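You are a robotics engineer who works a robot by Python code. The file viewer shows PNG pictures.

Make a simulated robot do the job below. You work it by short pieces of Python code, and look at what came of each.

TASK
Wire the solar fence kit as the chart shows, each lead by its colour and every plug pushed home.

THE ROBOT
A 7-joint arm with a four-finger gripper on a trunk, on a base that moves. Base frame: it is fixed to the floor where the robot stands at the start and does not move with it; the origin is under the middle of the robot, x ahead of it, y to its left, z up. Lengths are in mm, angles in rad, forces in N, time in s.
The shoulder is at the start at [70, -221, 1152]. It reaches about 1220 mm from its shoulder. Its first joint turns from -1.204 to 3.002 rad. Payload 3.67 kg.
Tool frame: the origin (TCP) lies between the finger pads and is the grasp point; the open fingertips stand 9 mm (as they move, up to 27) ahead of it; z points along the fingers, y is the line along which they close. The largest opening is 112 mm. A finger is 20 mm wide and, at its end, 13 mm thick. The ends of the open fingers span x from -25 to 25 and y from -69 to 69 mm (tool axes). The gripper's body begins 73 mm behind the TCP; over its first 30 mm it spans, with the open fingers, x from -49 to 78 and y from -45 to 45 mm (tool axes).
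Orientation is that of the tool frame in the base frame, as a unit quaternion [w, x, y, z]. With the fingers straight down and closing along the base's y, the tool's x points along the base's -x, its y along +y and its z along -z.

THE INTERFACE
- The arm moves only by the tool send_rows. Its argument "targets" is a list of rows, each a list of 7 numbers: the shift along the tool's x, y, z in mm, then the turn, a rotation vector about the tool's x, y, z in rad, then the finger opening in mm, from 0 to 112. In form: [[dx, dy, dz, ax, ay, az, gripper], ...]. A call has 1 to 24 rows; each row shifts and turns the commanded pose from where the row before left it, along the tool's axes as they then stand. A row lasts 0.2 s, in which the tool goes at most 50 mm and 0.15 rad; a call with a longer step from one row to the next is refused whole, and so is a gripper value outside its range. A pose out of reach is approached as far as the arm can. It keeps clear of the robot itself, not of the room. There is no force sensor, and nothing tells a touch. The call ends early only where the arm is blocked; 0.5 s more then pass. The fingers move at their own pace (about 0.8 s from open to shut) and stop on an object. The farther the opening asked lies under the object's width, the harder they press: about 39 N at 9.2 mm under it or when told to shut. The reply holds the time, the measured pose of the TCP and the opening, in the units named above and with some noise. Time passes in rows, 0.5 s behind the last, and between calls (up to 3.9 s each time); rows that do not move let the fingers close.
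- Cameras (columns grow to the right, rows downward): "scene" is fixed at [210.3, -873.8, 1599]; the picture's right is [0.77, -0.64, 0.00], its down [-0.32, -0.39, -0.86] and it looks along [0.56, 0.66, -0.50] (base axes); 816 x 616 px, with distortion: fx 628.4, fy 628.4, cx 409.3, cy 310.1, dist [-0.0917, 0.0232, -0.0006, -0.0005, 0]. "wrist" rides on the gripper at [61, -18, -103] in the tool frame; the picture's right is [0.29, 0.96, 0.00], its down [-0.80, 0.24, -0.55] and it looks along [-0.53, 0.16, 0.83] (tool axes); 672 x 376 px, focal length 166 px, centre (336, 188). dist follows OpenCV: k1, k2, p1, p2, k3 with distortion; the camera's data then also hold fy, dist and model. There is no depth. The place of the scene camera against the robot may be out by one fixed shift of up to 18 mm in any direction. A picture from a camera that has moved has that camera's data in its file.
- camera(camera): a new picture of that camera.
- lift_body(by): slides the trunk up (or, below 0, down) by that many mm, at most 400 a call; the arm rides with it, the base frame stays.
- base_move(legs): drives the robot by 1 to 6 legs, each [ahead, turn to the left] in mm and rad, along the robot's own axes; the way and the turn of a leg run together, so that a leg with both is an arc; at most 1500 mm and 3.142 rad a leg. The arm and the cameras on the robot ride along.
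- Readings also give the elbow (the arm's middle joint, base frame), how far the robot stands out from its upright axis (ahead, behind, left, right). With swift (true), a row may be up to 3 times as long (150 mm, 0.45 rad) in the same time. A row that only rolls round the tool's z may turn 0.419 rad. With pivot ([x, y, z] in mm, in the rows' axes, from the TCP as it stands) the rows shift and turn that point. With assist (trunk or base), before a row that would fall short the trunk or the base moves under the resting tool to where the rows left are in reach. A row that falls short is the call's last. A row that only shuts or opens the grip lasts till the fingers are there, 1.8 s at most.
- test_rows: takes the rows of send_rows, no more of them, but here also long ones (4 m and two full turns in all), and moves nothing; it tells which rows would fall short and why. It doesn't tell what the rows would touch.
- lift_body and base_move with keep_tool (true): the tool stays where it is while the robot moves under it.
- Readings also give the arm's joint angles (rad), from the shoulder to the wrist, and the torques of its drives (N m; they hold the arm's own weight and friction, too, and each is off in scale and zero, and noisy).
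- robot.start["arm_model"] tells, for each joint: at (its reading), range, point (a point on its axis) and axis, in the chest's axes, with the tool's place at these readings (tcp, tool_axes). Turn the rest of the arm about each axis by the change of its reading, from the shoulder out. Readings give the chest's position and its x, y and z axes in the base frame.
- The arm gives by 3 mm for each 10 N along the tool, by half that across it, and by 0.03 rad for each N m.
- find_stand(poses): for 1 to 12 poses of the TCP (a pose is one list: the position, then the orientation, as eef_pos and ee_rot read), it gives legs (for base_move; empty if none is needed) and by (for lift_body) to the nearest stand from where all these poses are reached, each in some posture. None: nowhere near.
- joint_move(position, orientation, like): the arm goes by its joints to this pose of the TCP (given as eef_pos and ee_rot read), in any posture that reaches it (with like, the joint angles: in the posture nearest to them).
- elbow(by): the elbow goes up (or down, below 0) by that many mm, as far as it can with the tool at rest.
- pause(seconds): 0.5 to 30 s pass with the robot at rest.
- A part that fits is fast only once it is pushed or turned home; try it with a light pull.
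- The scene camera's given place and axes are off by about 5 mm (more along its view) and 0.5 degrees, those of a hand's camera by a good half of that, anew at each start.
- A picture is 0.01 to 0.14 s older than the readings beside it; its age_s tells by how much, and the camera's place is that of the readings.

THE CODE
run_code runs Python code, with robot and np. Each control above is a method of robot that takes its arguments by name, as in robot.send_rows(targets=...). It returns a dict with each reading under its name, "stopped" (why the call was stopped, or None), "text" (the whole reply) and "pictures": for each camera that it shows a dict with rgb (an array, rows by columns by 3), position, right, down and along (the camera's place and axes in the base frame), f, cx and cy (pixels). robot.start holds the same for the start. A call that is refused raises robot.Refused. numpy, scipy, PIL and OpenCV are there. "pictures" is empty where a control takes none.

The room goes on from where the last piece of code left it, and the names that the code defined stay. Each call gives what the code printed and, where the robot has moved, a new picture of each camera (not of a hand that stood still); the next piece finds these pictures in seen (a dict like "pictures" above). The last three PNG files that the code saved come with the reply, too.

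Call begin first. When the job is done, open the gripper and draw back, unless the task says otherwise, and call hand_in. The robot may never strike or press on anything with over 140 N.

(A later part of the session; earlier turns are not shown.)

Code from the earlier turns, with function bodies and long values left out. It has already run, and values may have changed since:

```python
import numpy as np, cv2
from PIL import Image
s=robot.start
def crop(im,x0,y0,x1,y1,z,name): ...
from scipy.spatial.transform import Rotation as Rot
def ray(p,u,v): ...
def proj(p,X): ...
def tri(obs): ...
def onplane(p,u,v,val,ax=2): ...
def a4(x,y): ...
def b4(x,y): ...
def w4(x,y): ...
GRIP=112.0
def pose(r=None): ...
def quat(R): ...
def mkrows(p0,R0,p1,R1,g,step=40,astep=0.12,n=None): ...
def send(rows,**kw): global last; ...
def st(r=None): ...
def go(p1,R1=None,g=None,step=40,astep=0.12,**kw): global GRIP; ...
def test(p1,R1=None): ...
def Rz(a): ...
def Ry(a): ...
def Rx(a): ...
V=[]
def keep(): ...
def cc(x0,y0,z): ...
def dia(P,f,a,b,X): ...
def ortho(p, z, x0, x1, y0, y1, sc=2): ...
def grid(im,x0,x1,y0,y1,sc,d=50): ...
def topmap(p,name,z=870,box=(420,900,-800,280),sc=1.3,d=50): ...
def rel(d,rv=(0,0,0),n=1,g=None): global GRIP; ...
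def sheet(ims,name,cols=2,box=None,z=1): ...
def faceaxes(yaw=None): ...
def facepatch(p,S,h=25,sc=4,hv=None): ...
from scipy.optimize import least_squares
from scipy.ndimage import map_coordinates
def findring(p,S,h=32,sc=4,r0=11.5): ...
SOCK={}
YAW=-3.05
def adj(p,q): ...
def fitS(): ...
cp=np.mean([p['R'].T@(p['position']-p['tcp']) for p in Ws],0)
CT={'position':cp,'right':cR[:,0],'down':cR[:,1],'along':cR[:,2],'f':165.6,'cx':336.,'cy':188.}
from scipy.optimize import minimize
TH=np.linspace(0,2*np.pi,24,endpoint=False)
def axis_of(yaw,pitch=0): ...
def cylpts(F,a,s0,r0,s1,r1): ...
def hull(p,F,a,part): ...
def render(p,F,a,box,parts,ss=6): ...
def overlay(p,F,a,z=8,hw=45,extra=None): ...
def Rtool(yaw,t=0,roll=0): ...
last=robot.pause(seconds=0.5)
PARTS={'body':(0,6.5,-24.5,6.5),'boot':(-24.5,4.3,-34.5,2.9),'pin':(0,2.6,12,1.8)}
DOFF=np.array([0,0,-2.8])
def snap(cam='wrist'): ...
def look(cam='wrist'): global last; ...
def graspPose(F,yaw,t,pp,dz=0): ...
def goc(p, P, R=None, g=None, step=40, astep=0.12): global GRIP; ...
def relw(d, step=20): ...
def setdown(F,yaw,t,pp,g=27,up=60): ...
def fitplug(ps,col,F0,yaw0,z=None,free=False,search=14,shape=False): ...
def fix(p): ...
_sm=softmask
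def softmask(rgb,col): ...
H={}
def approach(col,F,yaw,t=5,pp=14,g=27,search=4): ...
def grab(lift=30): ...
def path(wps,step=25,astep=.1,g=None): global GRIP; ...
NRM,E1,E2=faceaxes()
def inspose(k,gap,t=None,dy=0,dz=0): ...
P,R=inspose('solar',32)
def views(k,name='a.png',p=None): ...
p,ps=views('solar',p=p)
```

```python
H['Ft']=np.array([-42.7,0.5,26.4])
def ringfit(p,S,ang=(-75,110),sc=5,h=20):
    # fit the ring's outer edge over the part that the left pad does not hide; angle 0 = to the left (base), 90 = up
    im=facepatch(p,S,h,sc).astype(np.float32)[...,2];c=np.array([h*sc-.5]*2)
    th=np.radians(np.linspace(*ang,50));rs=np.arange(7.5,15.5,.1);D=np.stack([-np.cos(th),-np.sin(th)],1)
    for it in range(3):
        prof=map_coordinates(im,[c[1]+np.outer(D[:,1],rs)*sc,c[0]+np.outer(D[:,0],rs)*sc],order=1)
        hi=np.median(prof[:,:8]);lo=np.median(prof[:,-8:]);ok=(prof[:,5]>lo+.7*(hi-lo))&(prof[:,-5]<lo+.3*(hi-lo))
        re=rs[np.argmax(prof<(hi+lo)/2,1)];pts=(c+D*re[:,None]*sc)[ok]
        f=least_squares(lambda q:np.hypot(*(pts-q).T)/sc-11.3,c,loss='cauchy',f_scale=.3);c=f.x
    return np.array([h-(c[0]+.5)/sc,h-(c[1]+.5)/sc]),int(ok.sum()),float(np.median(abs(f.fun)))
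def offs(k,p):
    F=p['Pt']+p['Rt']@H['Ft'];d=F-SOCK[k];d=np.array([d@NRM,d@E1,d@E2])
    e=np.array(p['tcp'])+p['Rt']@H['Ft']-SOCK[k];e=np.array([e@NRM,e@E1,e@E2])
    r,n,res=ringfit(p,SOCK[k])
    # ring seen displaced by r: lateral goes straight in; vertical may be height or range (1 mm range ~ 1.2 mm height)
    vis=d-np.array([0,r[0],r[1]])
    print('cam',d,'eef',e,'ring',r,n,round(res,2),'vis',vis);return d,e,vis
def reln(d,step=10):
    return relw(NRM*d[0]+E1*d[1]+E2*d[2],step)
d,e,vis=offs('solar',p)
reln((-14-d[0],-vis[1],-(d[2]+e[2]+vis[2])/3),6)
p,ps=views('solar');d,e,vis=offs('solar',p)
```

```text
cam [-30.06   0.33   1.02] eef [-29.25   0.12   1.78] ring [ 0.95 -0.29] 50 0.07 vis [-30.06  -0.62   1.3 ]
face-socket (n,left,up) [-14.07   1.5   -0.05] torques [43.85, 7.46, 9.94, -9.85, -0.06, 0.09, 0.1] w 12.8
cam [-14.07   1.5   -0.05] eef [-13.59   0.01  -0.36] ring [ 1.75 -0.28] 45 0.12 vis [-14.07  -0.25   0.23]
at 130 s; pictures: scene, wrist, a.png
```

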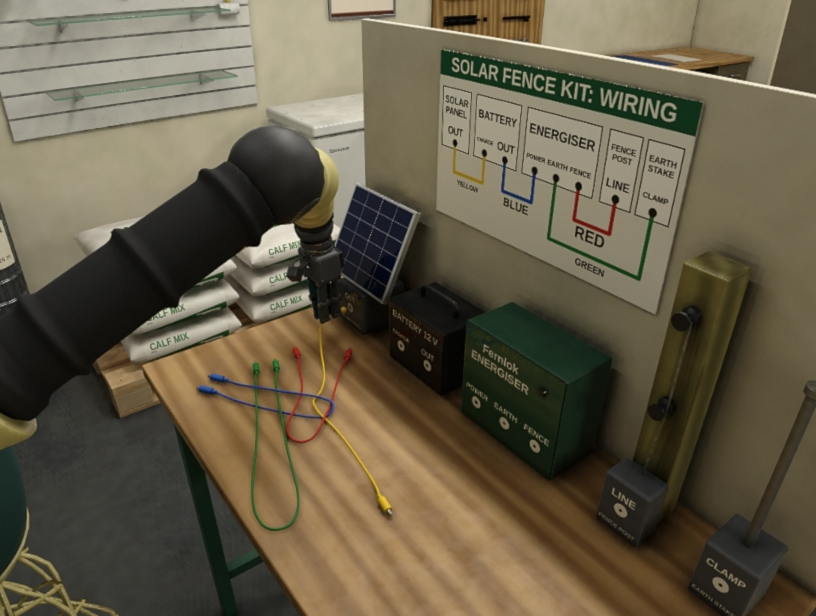

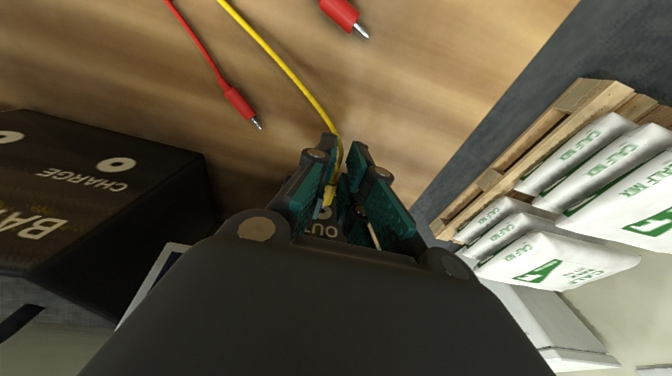

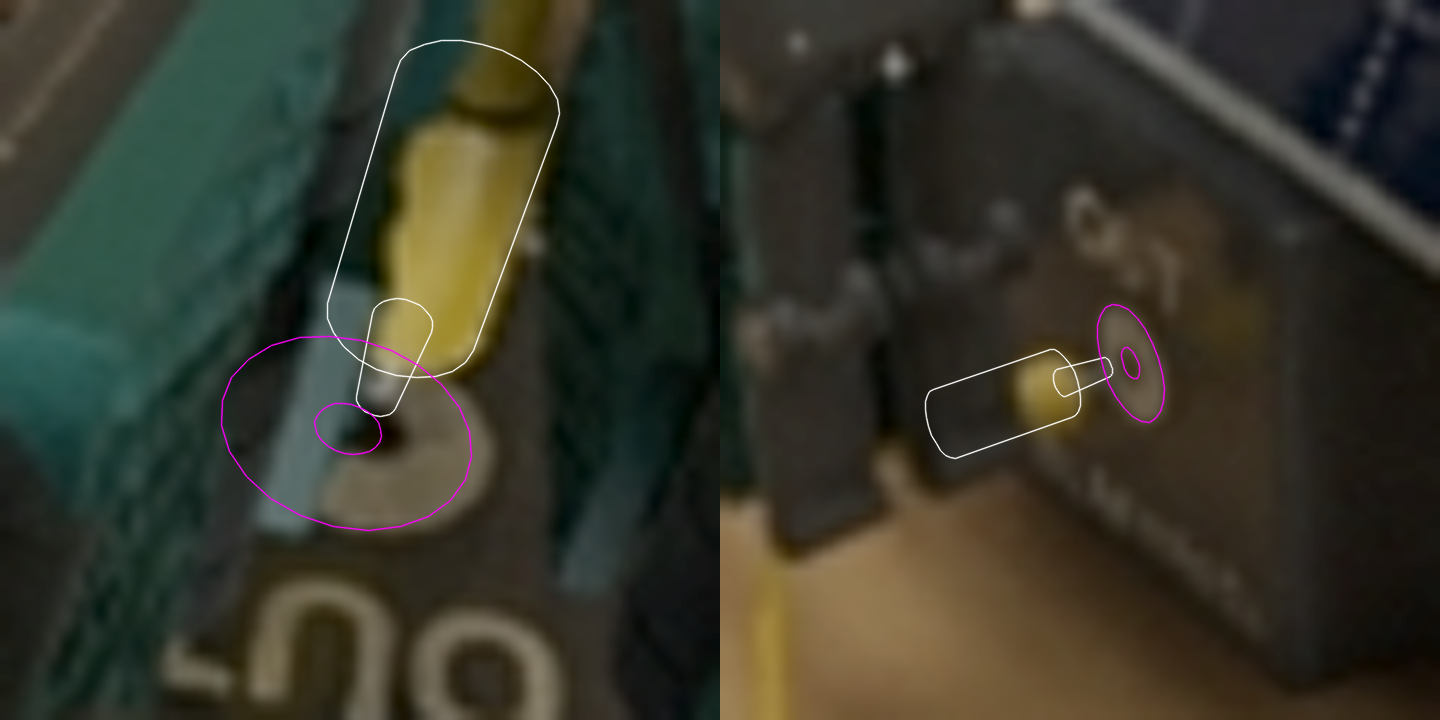

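```python
AM=s['arm_model']
def fk(qs):
    R=np.eye(3);T=np.zeros(3);ax=[];pt=[]
    for i in range(7):
        a=R@np.array(AM['axis'][i]);c=R@np.array(AM['point'][i])+T;a/=np.linalg.norm(a);ax.append(a);pt.append(c)
        Ri=Rot.from_rotvec(a*(qs[i]-AM['at'][i])).as_matrix();R=Ri@R;T=Ri@(T-c)+c
    return R@np.array(AM['tcp'])+T,np.array(ax),np.array(pt)
def force(tau0,off=None,r=None):
    r=r or last;P,ax,pt=fk(r['joint angles']);P=P+pose(r)[1]@(H['Ft'] if off is None else np.array(off))
    J=np.cross(ax,(P-pt)/1000);w=np.array([1,1,1,1,2,2,2.])
    f=np.linalg.lstsq(J*w[:,None],(np.array(r['joint torques'])-tau0)*w,rcond=None)[0]
    return np.array([f@NRM,f@E1,f@E2])
def creep(k,n,stepmm=2,fmax=14):
    for i in range(n):
        reln((stepmm,0,0));p=look();f=force(H['tau0'])
        F=p['Pt']+p['Rt']@H['Ft']-SOCK[k];e=p['tcp']+p['Rt']@H['Ft']-SOCK[k];H['adv']+=stepmm
        print('adv',H['adv'],'cam',np.array([F@NRM,F@E1,F@E2]),'eef',np.array([e@NRM,e@E1,e@E2]),'force',f,'w',last['width'])
        if f[0]>fmax: break
    return p
reln((1,0,0.6));p=look();H['tau0']=np.array(last['joint torques']);H['adv']=0
p=creep('solar',5)
p,ps=views('solar',p=p)
```

```text
adv 2 cam [-11.56   0.04  -0.04] eef [-10.38  -0.38   0.41] force [-0.4  -0.3   0.67] w 12.8
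adv 4 cam [-9.32  0.26  0.61] eef [-10.19  -0.05   0.32] force [-0.48 -0.26  1.09] w 12.8
adv 6 cam [-7.7   1.46  0.08] eef [-6.63  0.27  0.37] force [1.12 0.68 0.77] w 12.8
adv 8 cam [-7.12 -0.21  0.68] eef [-6.98  0.15 -0.05] force [2.93 0.12 1.01] w 12.8
adv 10 cam [-4.04  0.74  0.31] eef [-4.41  0.38  0.73] force [5.86 1.16 0.66] w 12.8
face-socket (n,left,up) [-4.04  0.74  0.31] torques [45.87, 8.69, 9.49, -13.12, -0.98, 1.3, 0.01] w 12.8
at 136 s; pictures: scene, wrist, a.png
```

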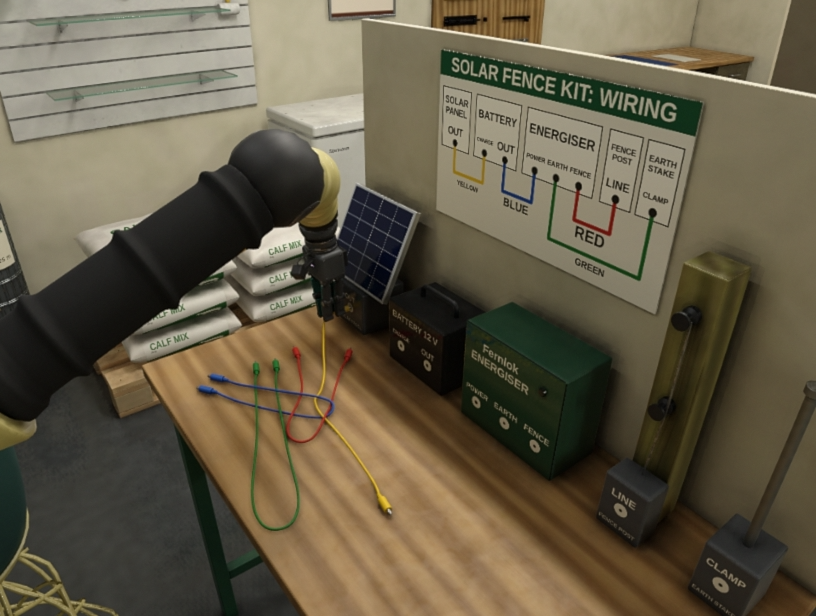

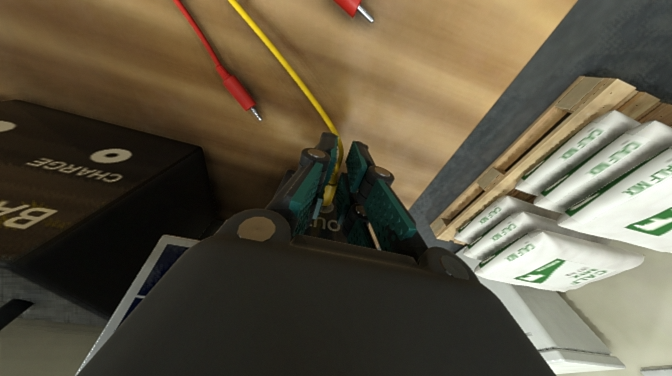

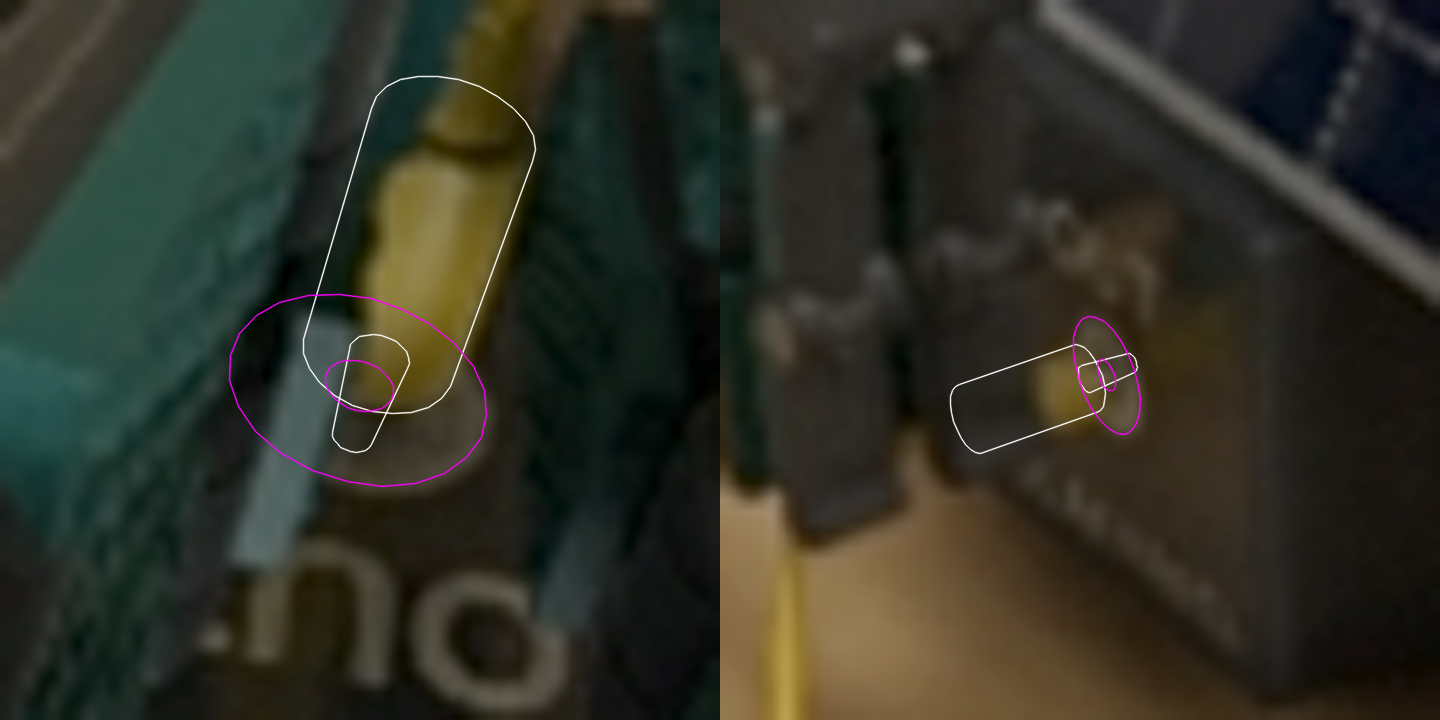

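```python
p=creep('solar',6,1.5,fmax=22)
p,ps=views('solar',p=p)
```

```text
adv 11.5 cam [-3.67  0.81  0.28] eef [-3.94  0.46  0.68] force [6.97 1.65 0.9 ] w 12.8
adv 13.0 cam [-4.18  0.58  0.27] eef [-3.7   1.08  1.63] force [8.54 0.84 0.75] w 12.8
adv 14.5 cam [-1.28  1.34  0.1 ] eef [-1.74  1.85  0.61] force [7.04 0.69 0.87] w 12.8
adv 16.0 cam [-0.23  0.39  0.63] eef [-0.74  0.77 -0.8 ] force [7.32 0.47 1.8 ] w 12.8
adv 17.5 cam [1.49 0.49 0.32] eef [1.46 1.62 0.98] force [10.33  1.09  0.68] w 12.8
adv 19.0 cam [ 1.11  0.74 -0.64] eef [1.5  1.76 0.98] force [13.82  2.3   0.26] w 12.8
face-socket (n,left,up) [ 1.11  0.74 -0.64] torques [47.45, 11.18, 9.08, -16.93, -2.17, 2.68, -0.07] w 12.8
at 142 s; pictures: scene, wrist, a.png
```

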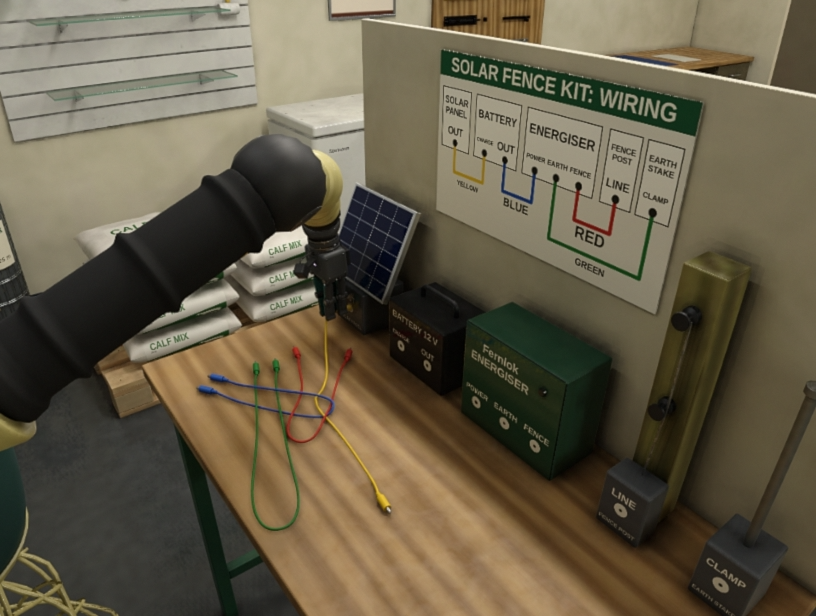

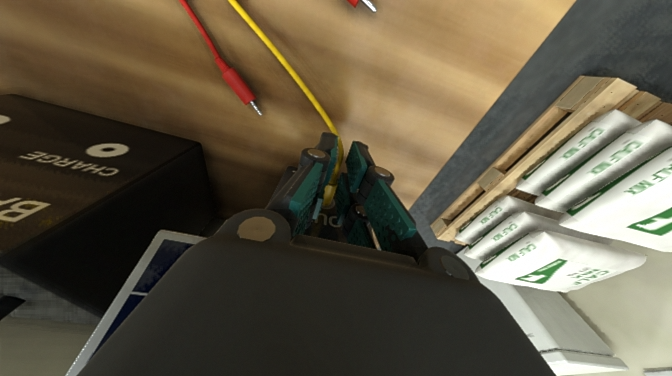

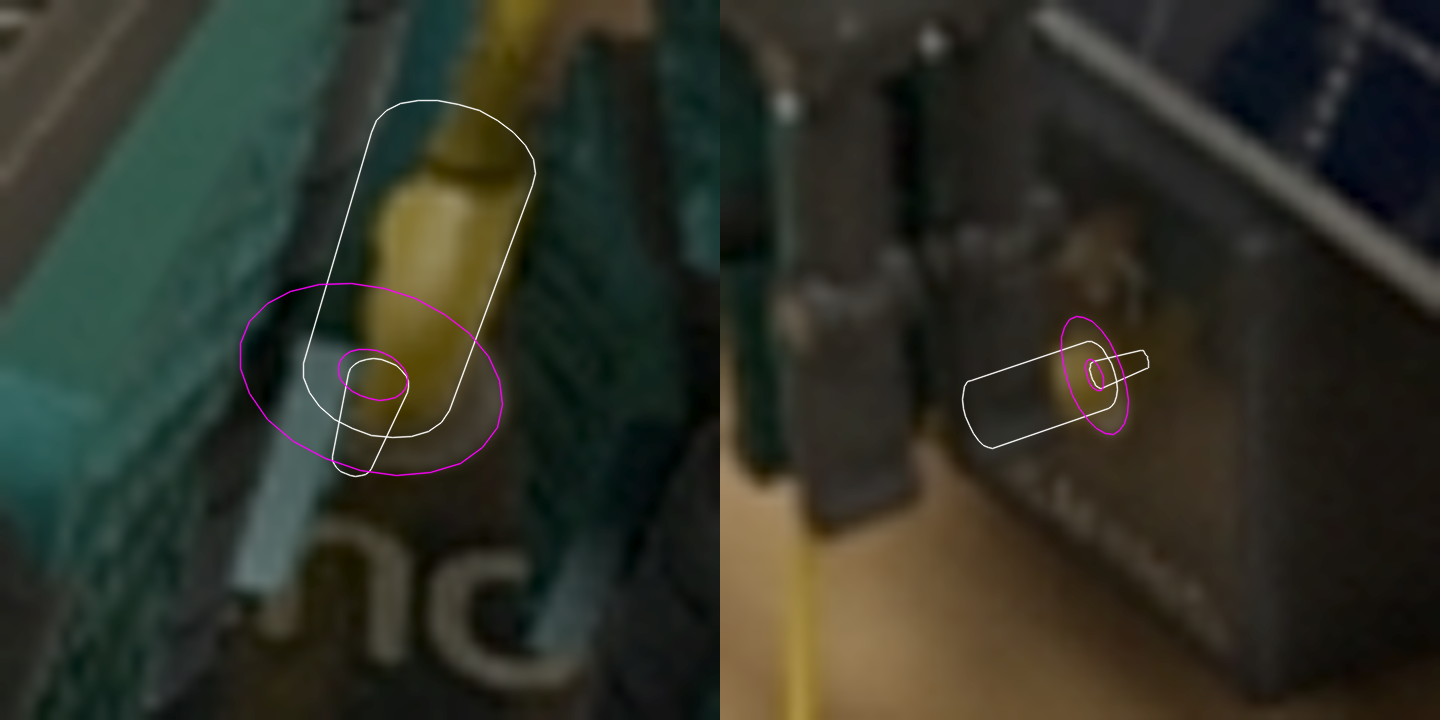

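```python
p=creep('solar',2,1.3,fmax=19)
p=creep('solar',4,-1.6)
```

```text
adv 20.3 cam [-0.6   0.83  0.33] eef [1.44 1.82 0.89] force [17.78  2.8   0.19] w 12.8
adv 21.6 cam [0.75 0.69 0.5 ] eef [1.55 1.94 0.91] force [19.92  1.96  0.42] w 12.8
adv 20.0 cam [0.71 0.74 0.54] eef [1.58 1.89 0.87] force [17.86  2.68  0.64] w 12.8
at 145 s; pictures: scene, wrist
```

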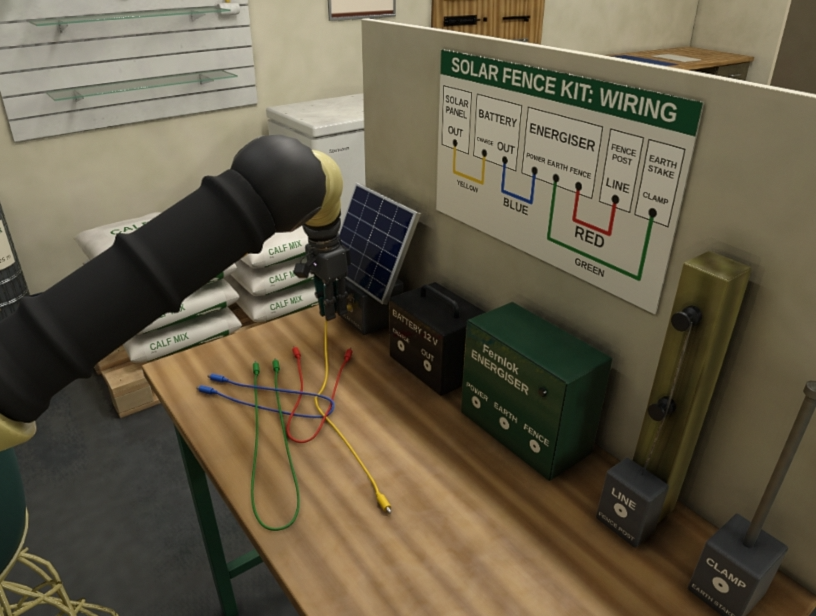

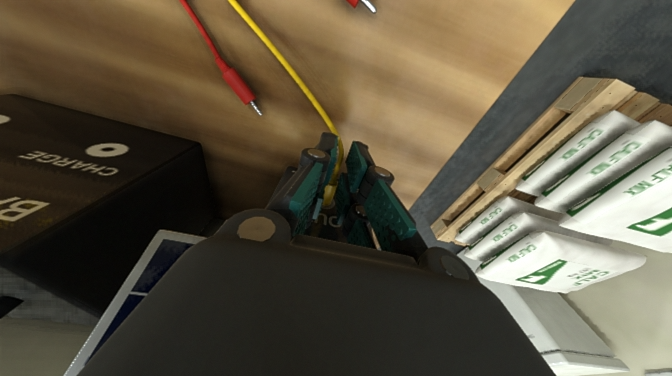

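```python
def tug(k,target=-2.5,nmax=10):
    for i in range(nmax):
        f=force(H['tau0'])
        if f[0]<target: break
        creep(k,1,-float(np.clip((f[0]-target+1)*.3,.8,3)),fmax=99)
tug('solar')
```

```text
adv 17.0 cam [1.44 1.49 0.05] eef [1.53 1.81 0.84] force [10.43  1.8   0.71] w 12.8
adv 14.0 cam [-0.14  0.74  1.29] eef [1.53 1.81 0.82] force [ 0.39 -0.39  2.97] w 12.8
adv 12.832186745908352 cam [-0.15  0.67  1.27] eef [1.56 1.76 0.79] force [-2.63  0.85  3.43] w 12.8
at 148 s; pictures: scene, wrist
```

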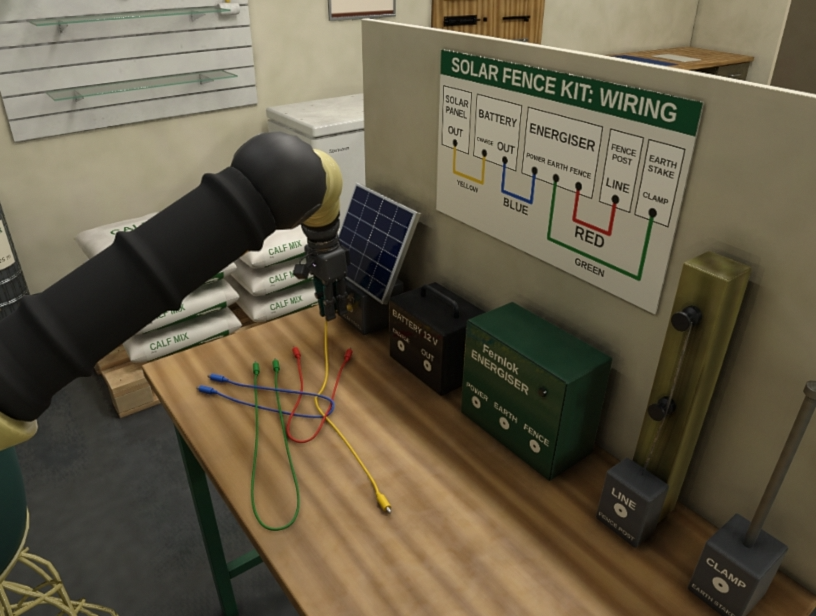

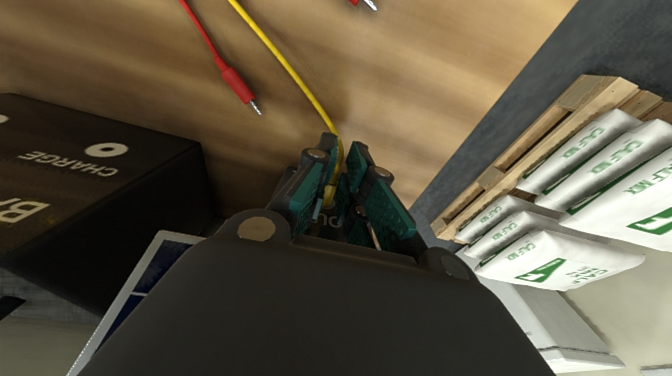

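```python
def release(k):
    creep(k,1,4,99);creep(k,1,-2,99)
    rel((0,0,0),g=34,n=3);reln((-8,0,22),8);reln((-35,0,25),20)
release('solar')
go(SOCK['solar']+[-75,-45,55],Rtool(20,25),g=90);p=look()
crop(p['rgb'],250,110,430,250,6,'a.png')
ps=snap('scene');topmap(ps,'b.png',z=854)
```

```text
adv 16.832186745908352 cam [ 0.22  1.04 -0.86] eef [1.57 1.91 0.92] force [4.61 0.74 2.33] w 12.8
adv 14.832186745908352 cam [1.67 0.49 0.02] eef [1.55 1.8  0.86] force [ 0.64 -0.68  3.24] w 12.8
at 154 s; pictures: scene, wrist, a.png, b.png
```

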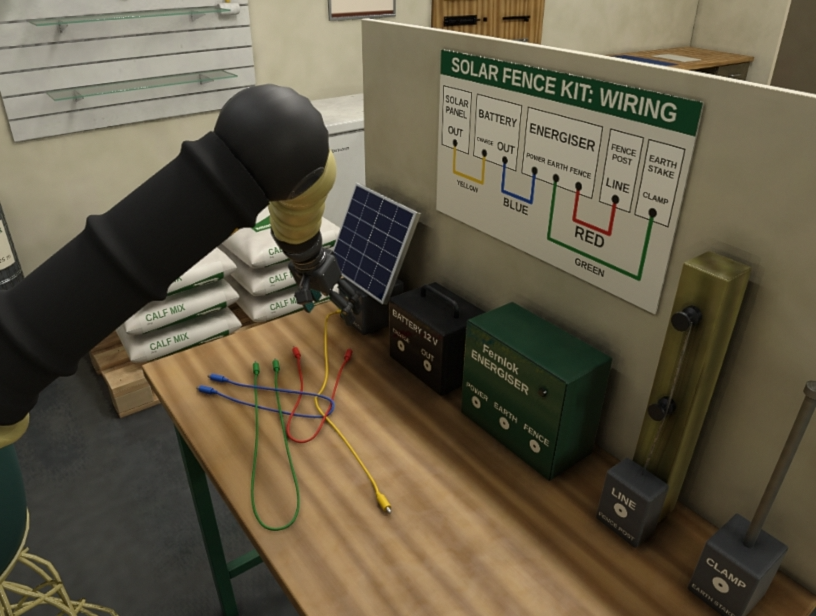

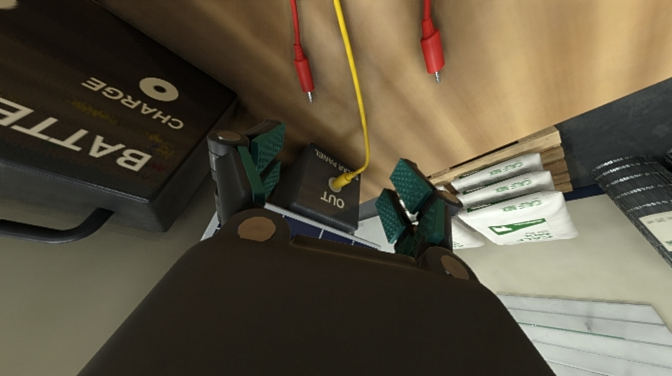

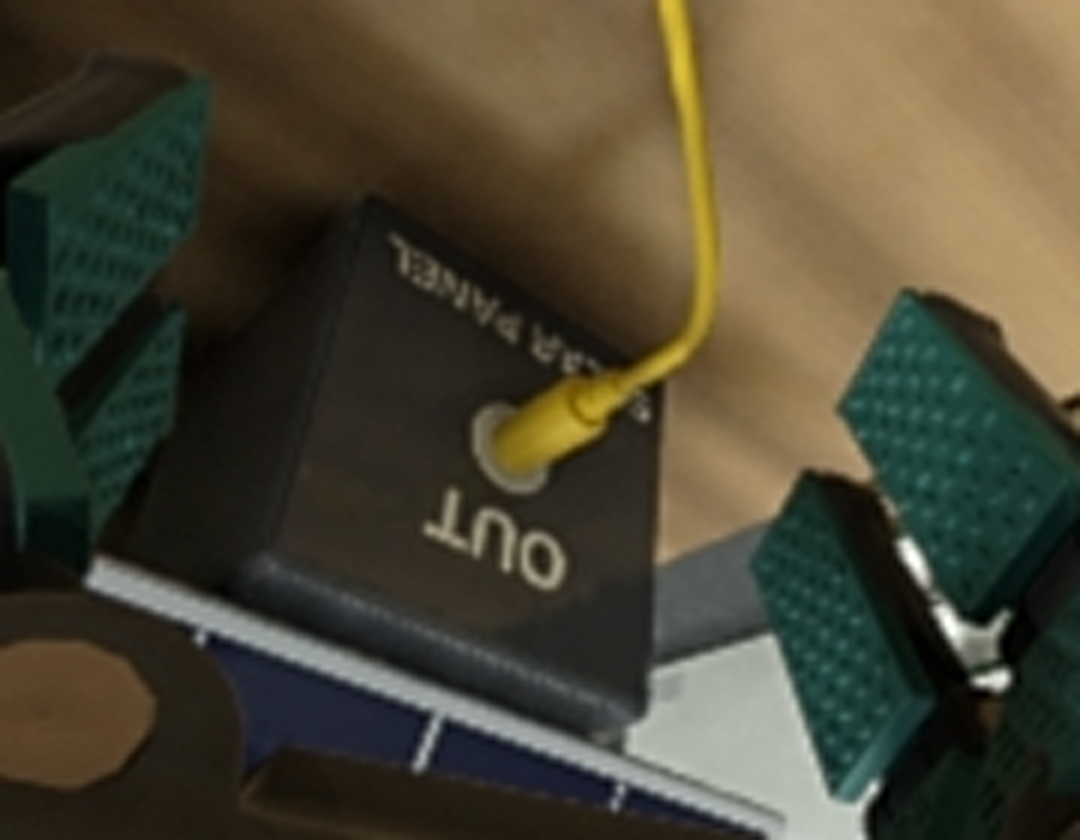

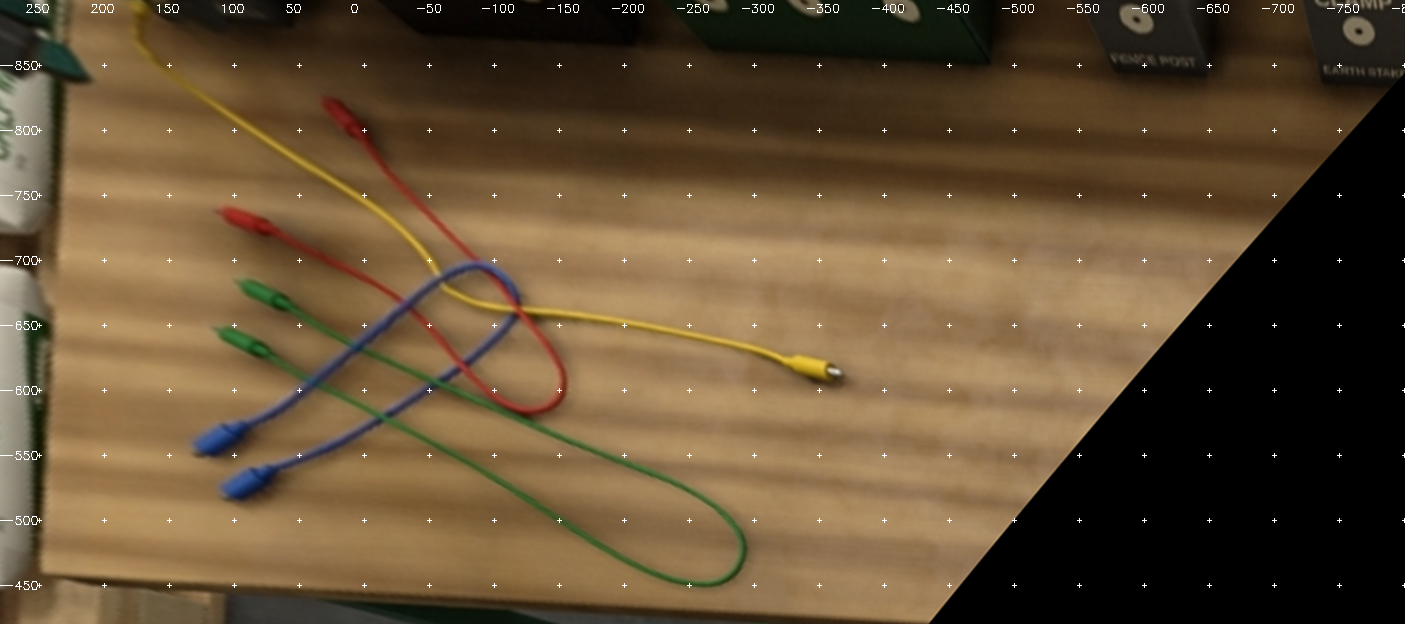

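```python
def hover(col,F,yaw,g=70,via=1000,search=14):
    P,R=graspPose(F,yaw,0,14,dz=50);p0,R0=pose()
    y0=np.degrees(np.arctan2(-R0[1,0],-R0[0,0]))
    path([((p0[0],p0[1],max(via,p0[2])),R0),((P[0],P[1],via),R)] if abs(yaw-y0)<170 else [((p0[0],p0[1],max(via,p0[2])),R0),(((P[0]+p0[0])/2,(P[1]+p0[1])/2,via),Rtool((yaw+y0)/2)),((P[0],P[1],via),R)],step=40,astep=.13,g=g)
    go(P,R,step=25);p=look();st()
    q,(F,a)=fitplug(p,col,F,yaw,search=search);print(q);Image.fromarray(overlay(p,F,a)).save('a.png');return F,q[2]
go([760,60,1000],Rtool(20,0))
F,yaw=hover('blue',(560,122),110)
```

```text
t 160.5 pos [573.4, 85.5, 930.2] q [-0.001, 0.818, -0.576, -0.001] w 70.3 j [2.019, 0.309, 1.096, 2.035, -1.3, -1.103, -0.356] elbow [532.6, -350.3, 1357.5]
[554.78 120.18 122.06]
at 160 s; pictures: scene, wrist, a.png
```

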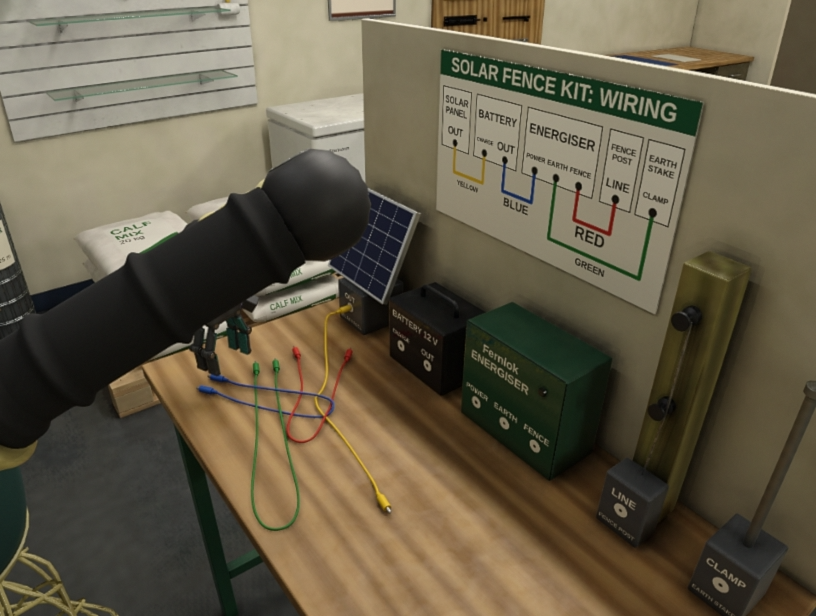

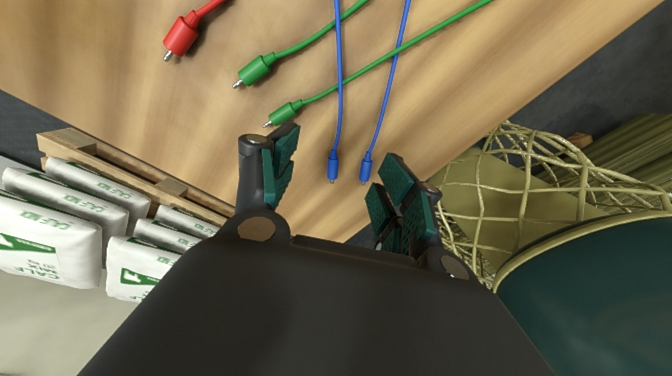

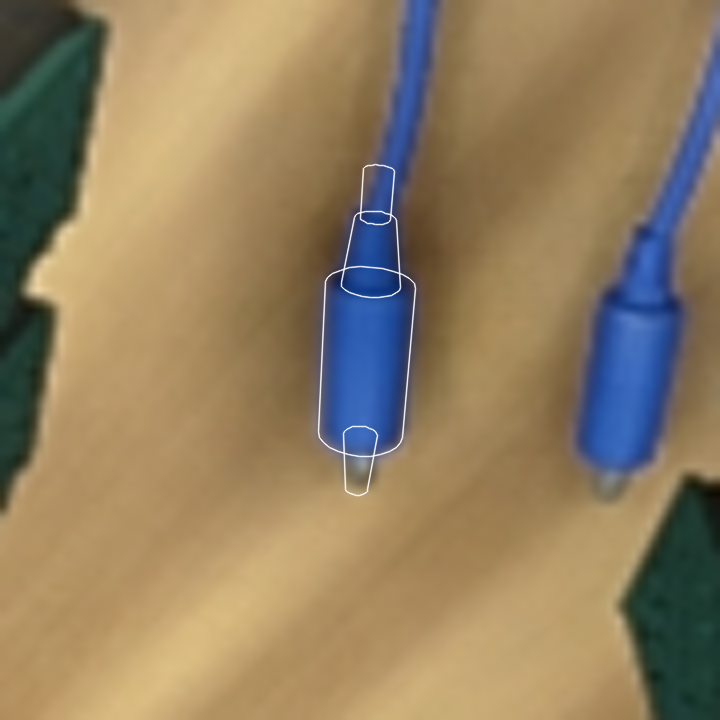

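```python
approach('blue',F,yaw,t=5,pp=16)
grab()
```

```text
[554.74 120.17 122.08]
[556.05 119.57 122.23] [578.69  83.41 900.09] [577.72  83.52 899.58]
[555.74 119.86 122.03] [578.41  83.92 882.96] [579.12  82.98 883.58]
[578.42  82.67 878.69] [575.8, 82.5, 878.7] [36.51, 1.32, 11.0, -3.26, 0.08, 0.21, 0.13]
[578.64  83.22 879.91] [577.5, 83.4, 879.0] 12.8 [35.65, 1.83, 10.78, -3.66, 0.12, -0.04, 0.08]
[-40.77   0.19  25.39] [-40.16   0.59  26.82] [-1.   -0.    0.09]
12.8
at 169 s; pictures: scene, wrist, a.png, b.png
```

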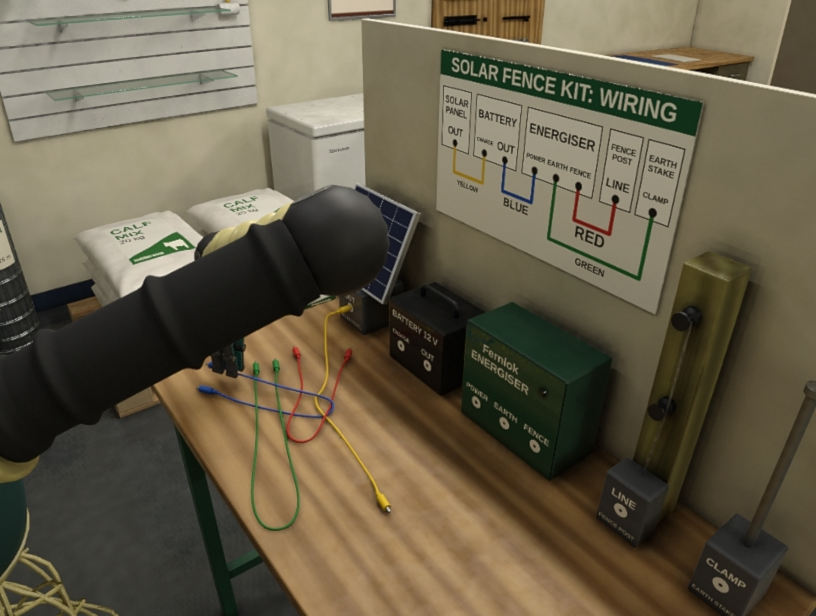

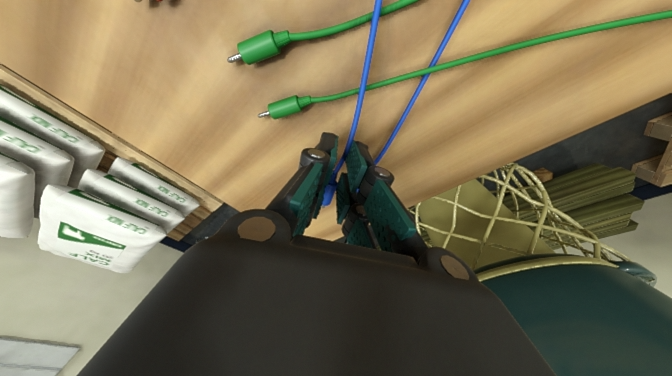

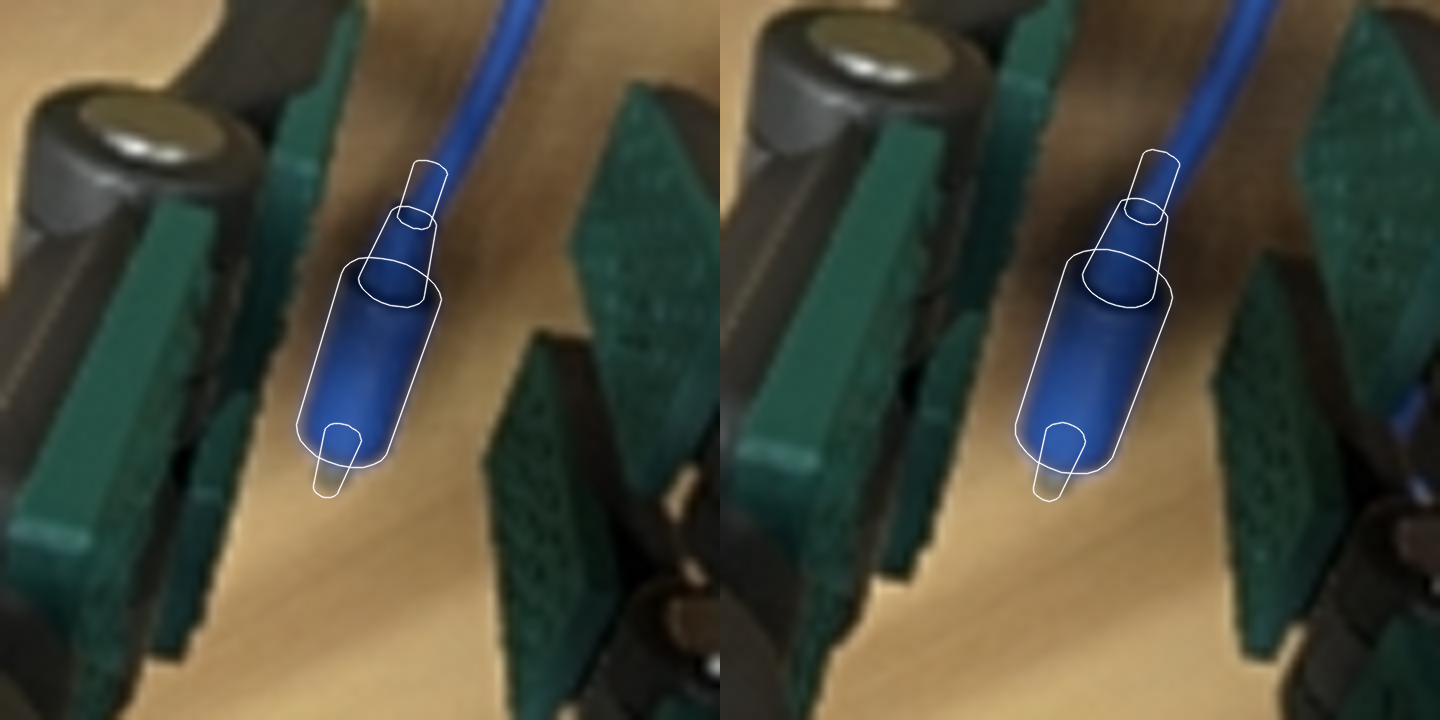

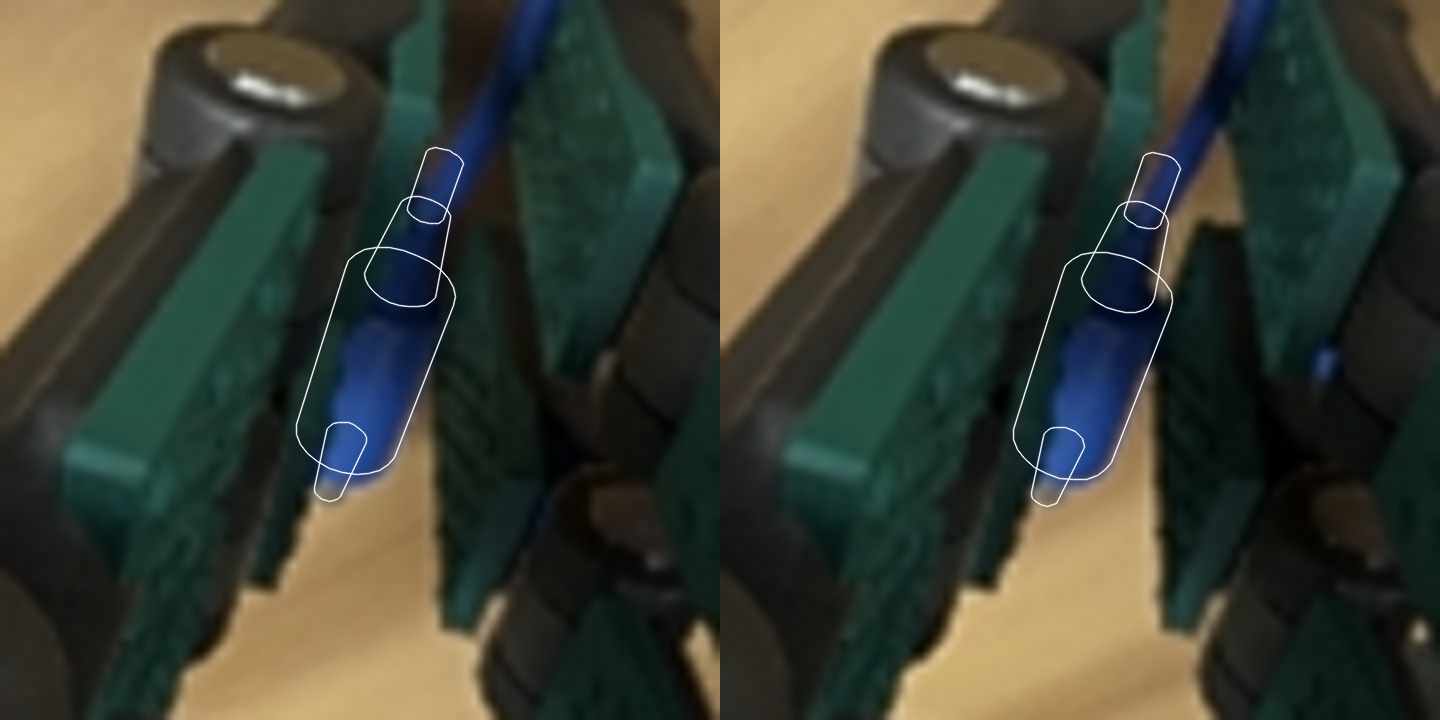

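```python
CTT=dict(CT);CTT['position']=cp+DOFF
def inhand(p,col,z=26.4,x0=-41):
    box=np.array([310,180,345,220]);m=softmask(p['rgb'][box[1]:box[3],box[0]:box[2]],col)
    vv,uu=np.mgrid[box[1]:box[3],box[0]:box[2]]
    w=((uu>325.4+(vv-186.7)*(-.2)+3.2)&(vv>=193)&(vv<213)&(uu<336)).astype(float)
    m=np.clip(m/np.percentile(m[w>0],92),0,1);at=H['at'].copy();at[1]=0
    def cost(q):
        r=render(CTT,np.array([q[0],q[1],z]),at,box,('body',));return np.sum(w*(r-m)**2)
    q=minimize(cost,[x0,.5],method='Nelder-Mead',options={'initial_simplex':[[x0,.5],[x0-2,.5],[x0,1.5]],'xatol':.02,'fatol':.001}).x
    return np.array([q[0],q[1],z])
ys=[p for p in V if p['f']<200 and 'Pt' in p and abs(p['Pt'][1]-110)<3 and 800<p['Pt'][0]<826]
for p in ys[:2]: print('yellow',inhand(p,'yellow'))
print('blue',inhand(H['held'],'blue'))
path([((610,30,990),Rtool(100,5)),((670,-80,1060),Rtool(50,5)),((720,-200,1040),Rtool(0,5)),((750,-285,970),Rtool(-15,6))]);p=look();st()
print('blue',inhand(p,'blue'))
```

```text
yellow [-42.44   1.12  26.4 ]
yellow [-41.42   1.26  26.4 ]
blue [-41.96   0.    26.4 ]
t 176.3 pos [748.8, -285.4, 972.5] q [0.053, 0.129, 0.99, -0.008] w 12.8 j [2.285, 0.754, 0.67, 1.854, -1.251, -1.07, 1.075] elbow [384.7, -562.7, 1388.0]
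blue [-41.9    3.41  26.4 ]
at 176 s; pictures: scene, wrist
```

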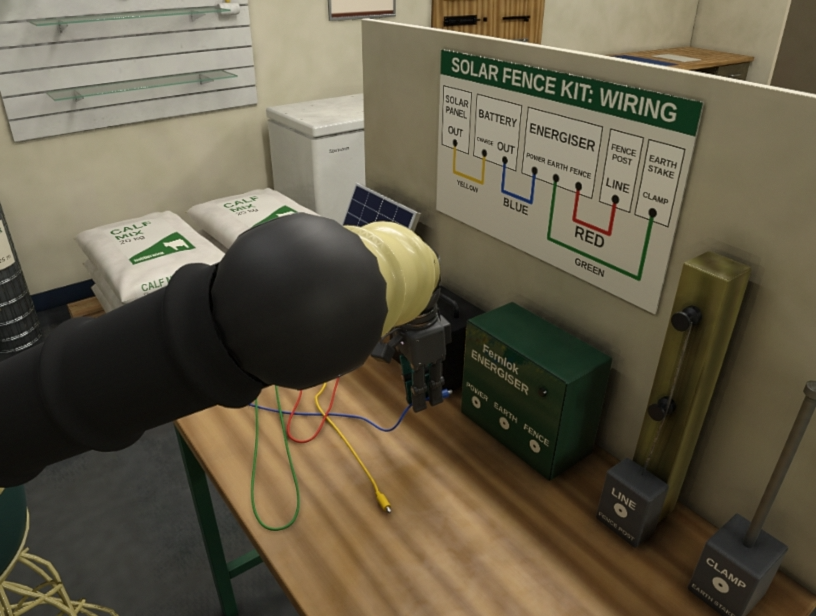

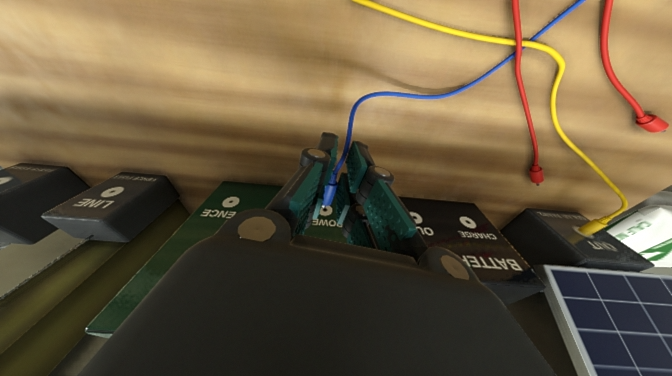

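```python
H['Ft']=np.array([-41.9,0.7,26.3])
def inspose(k,gap,t=None,roll=0,dy=0,dz=0):
    R=Rtool(YAW,H['t'] if t is None else t,roll)
    return SOCK[k]-NRM*gap+E1*dy+E2*dz-R@H['Ft'],R
def align(k,t=None,roll=0,ang=(-75,110)):
    P,R=inspose(k,34,t,roll);p=look();goc(p,P,R,step=15,astep=.08)
    p=look();d,e,vis=offs(k,p)
    rv=Rot.from_matrix(p['Rt'].T@R).as_rotvec();print('turn left',rv*1000)
    reln((-22-d[0],-vis[1],.2-(d[2]+e[2]+vis[2])/3),6)
    p=look();d,e,vis=offs(k,p)
    reln((-16-(d[0]+e[0])/2,-vis[1],(.2-(d[2]+e[2]+vis[2])/3)*.7),6)
    p,ps=views(k);d,e,vis=offs(k,p);H['vis']=(d,e,vis)
    H['tau0']=np.array(last['joint torques']);H['adv']=0
align('power',7)
```

```text
cam [-34.71   0.81   1.61] eef [-32.98   0.23  -0.27] ring [ 0.23 -0.01] 50 0.09 vis [-34.71   0.58   1.61]
turn left [ 0.62 -1.45 -1.29]
cam [-21.17   0.32  -0.39] eef [-19.77  -1.19  -1.24] ring [ 0.42 -0.24] 47 0.1 vis [-21.17  -0.09  -0.15]
face-socket (n,left,up) [-15.72  -0.38  -0.17] torques [37.52, -13.74, 11.69, -7.25, -0.08, 0.11, 0.13] w 12.8
cam [-15.72  -0.38  -0.17] eef [-15.94   0.22   0.37] ring [-0.52 -0.16] 43 0.01 vis [-15.72   0.14  -0.01]
at 181 s; pictures: scene, wrist, a.png
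```

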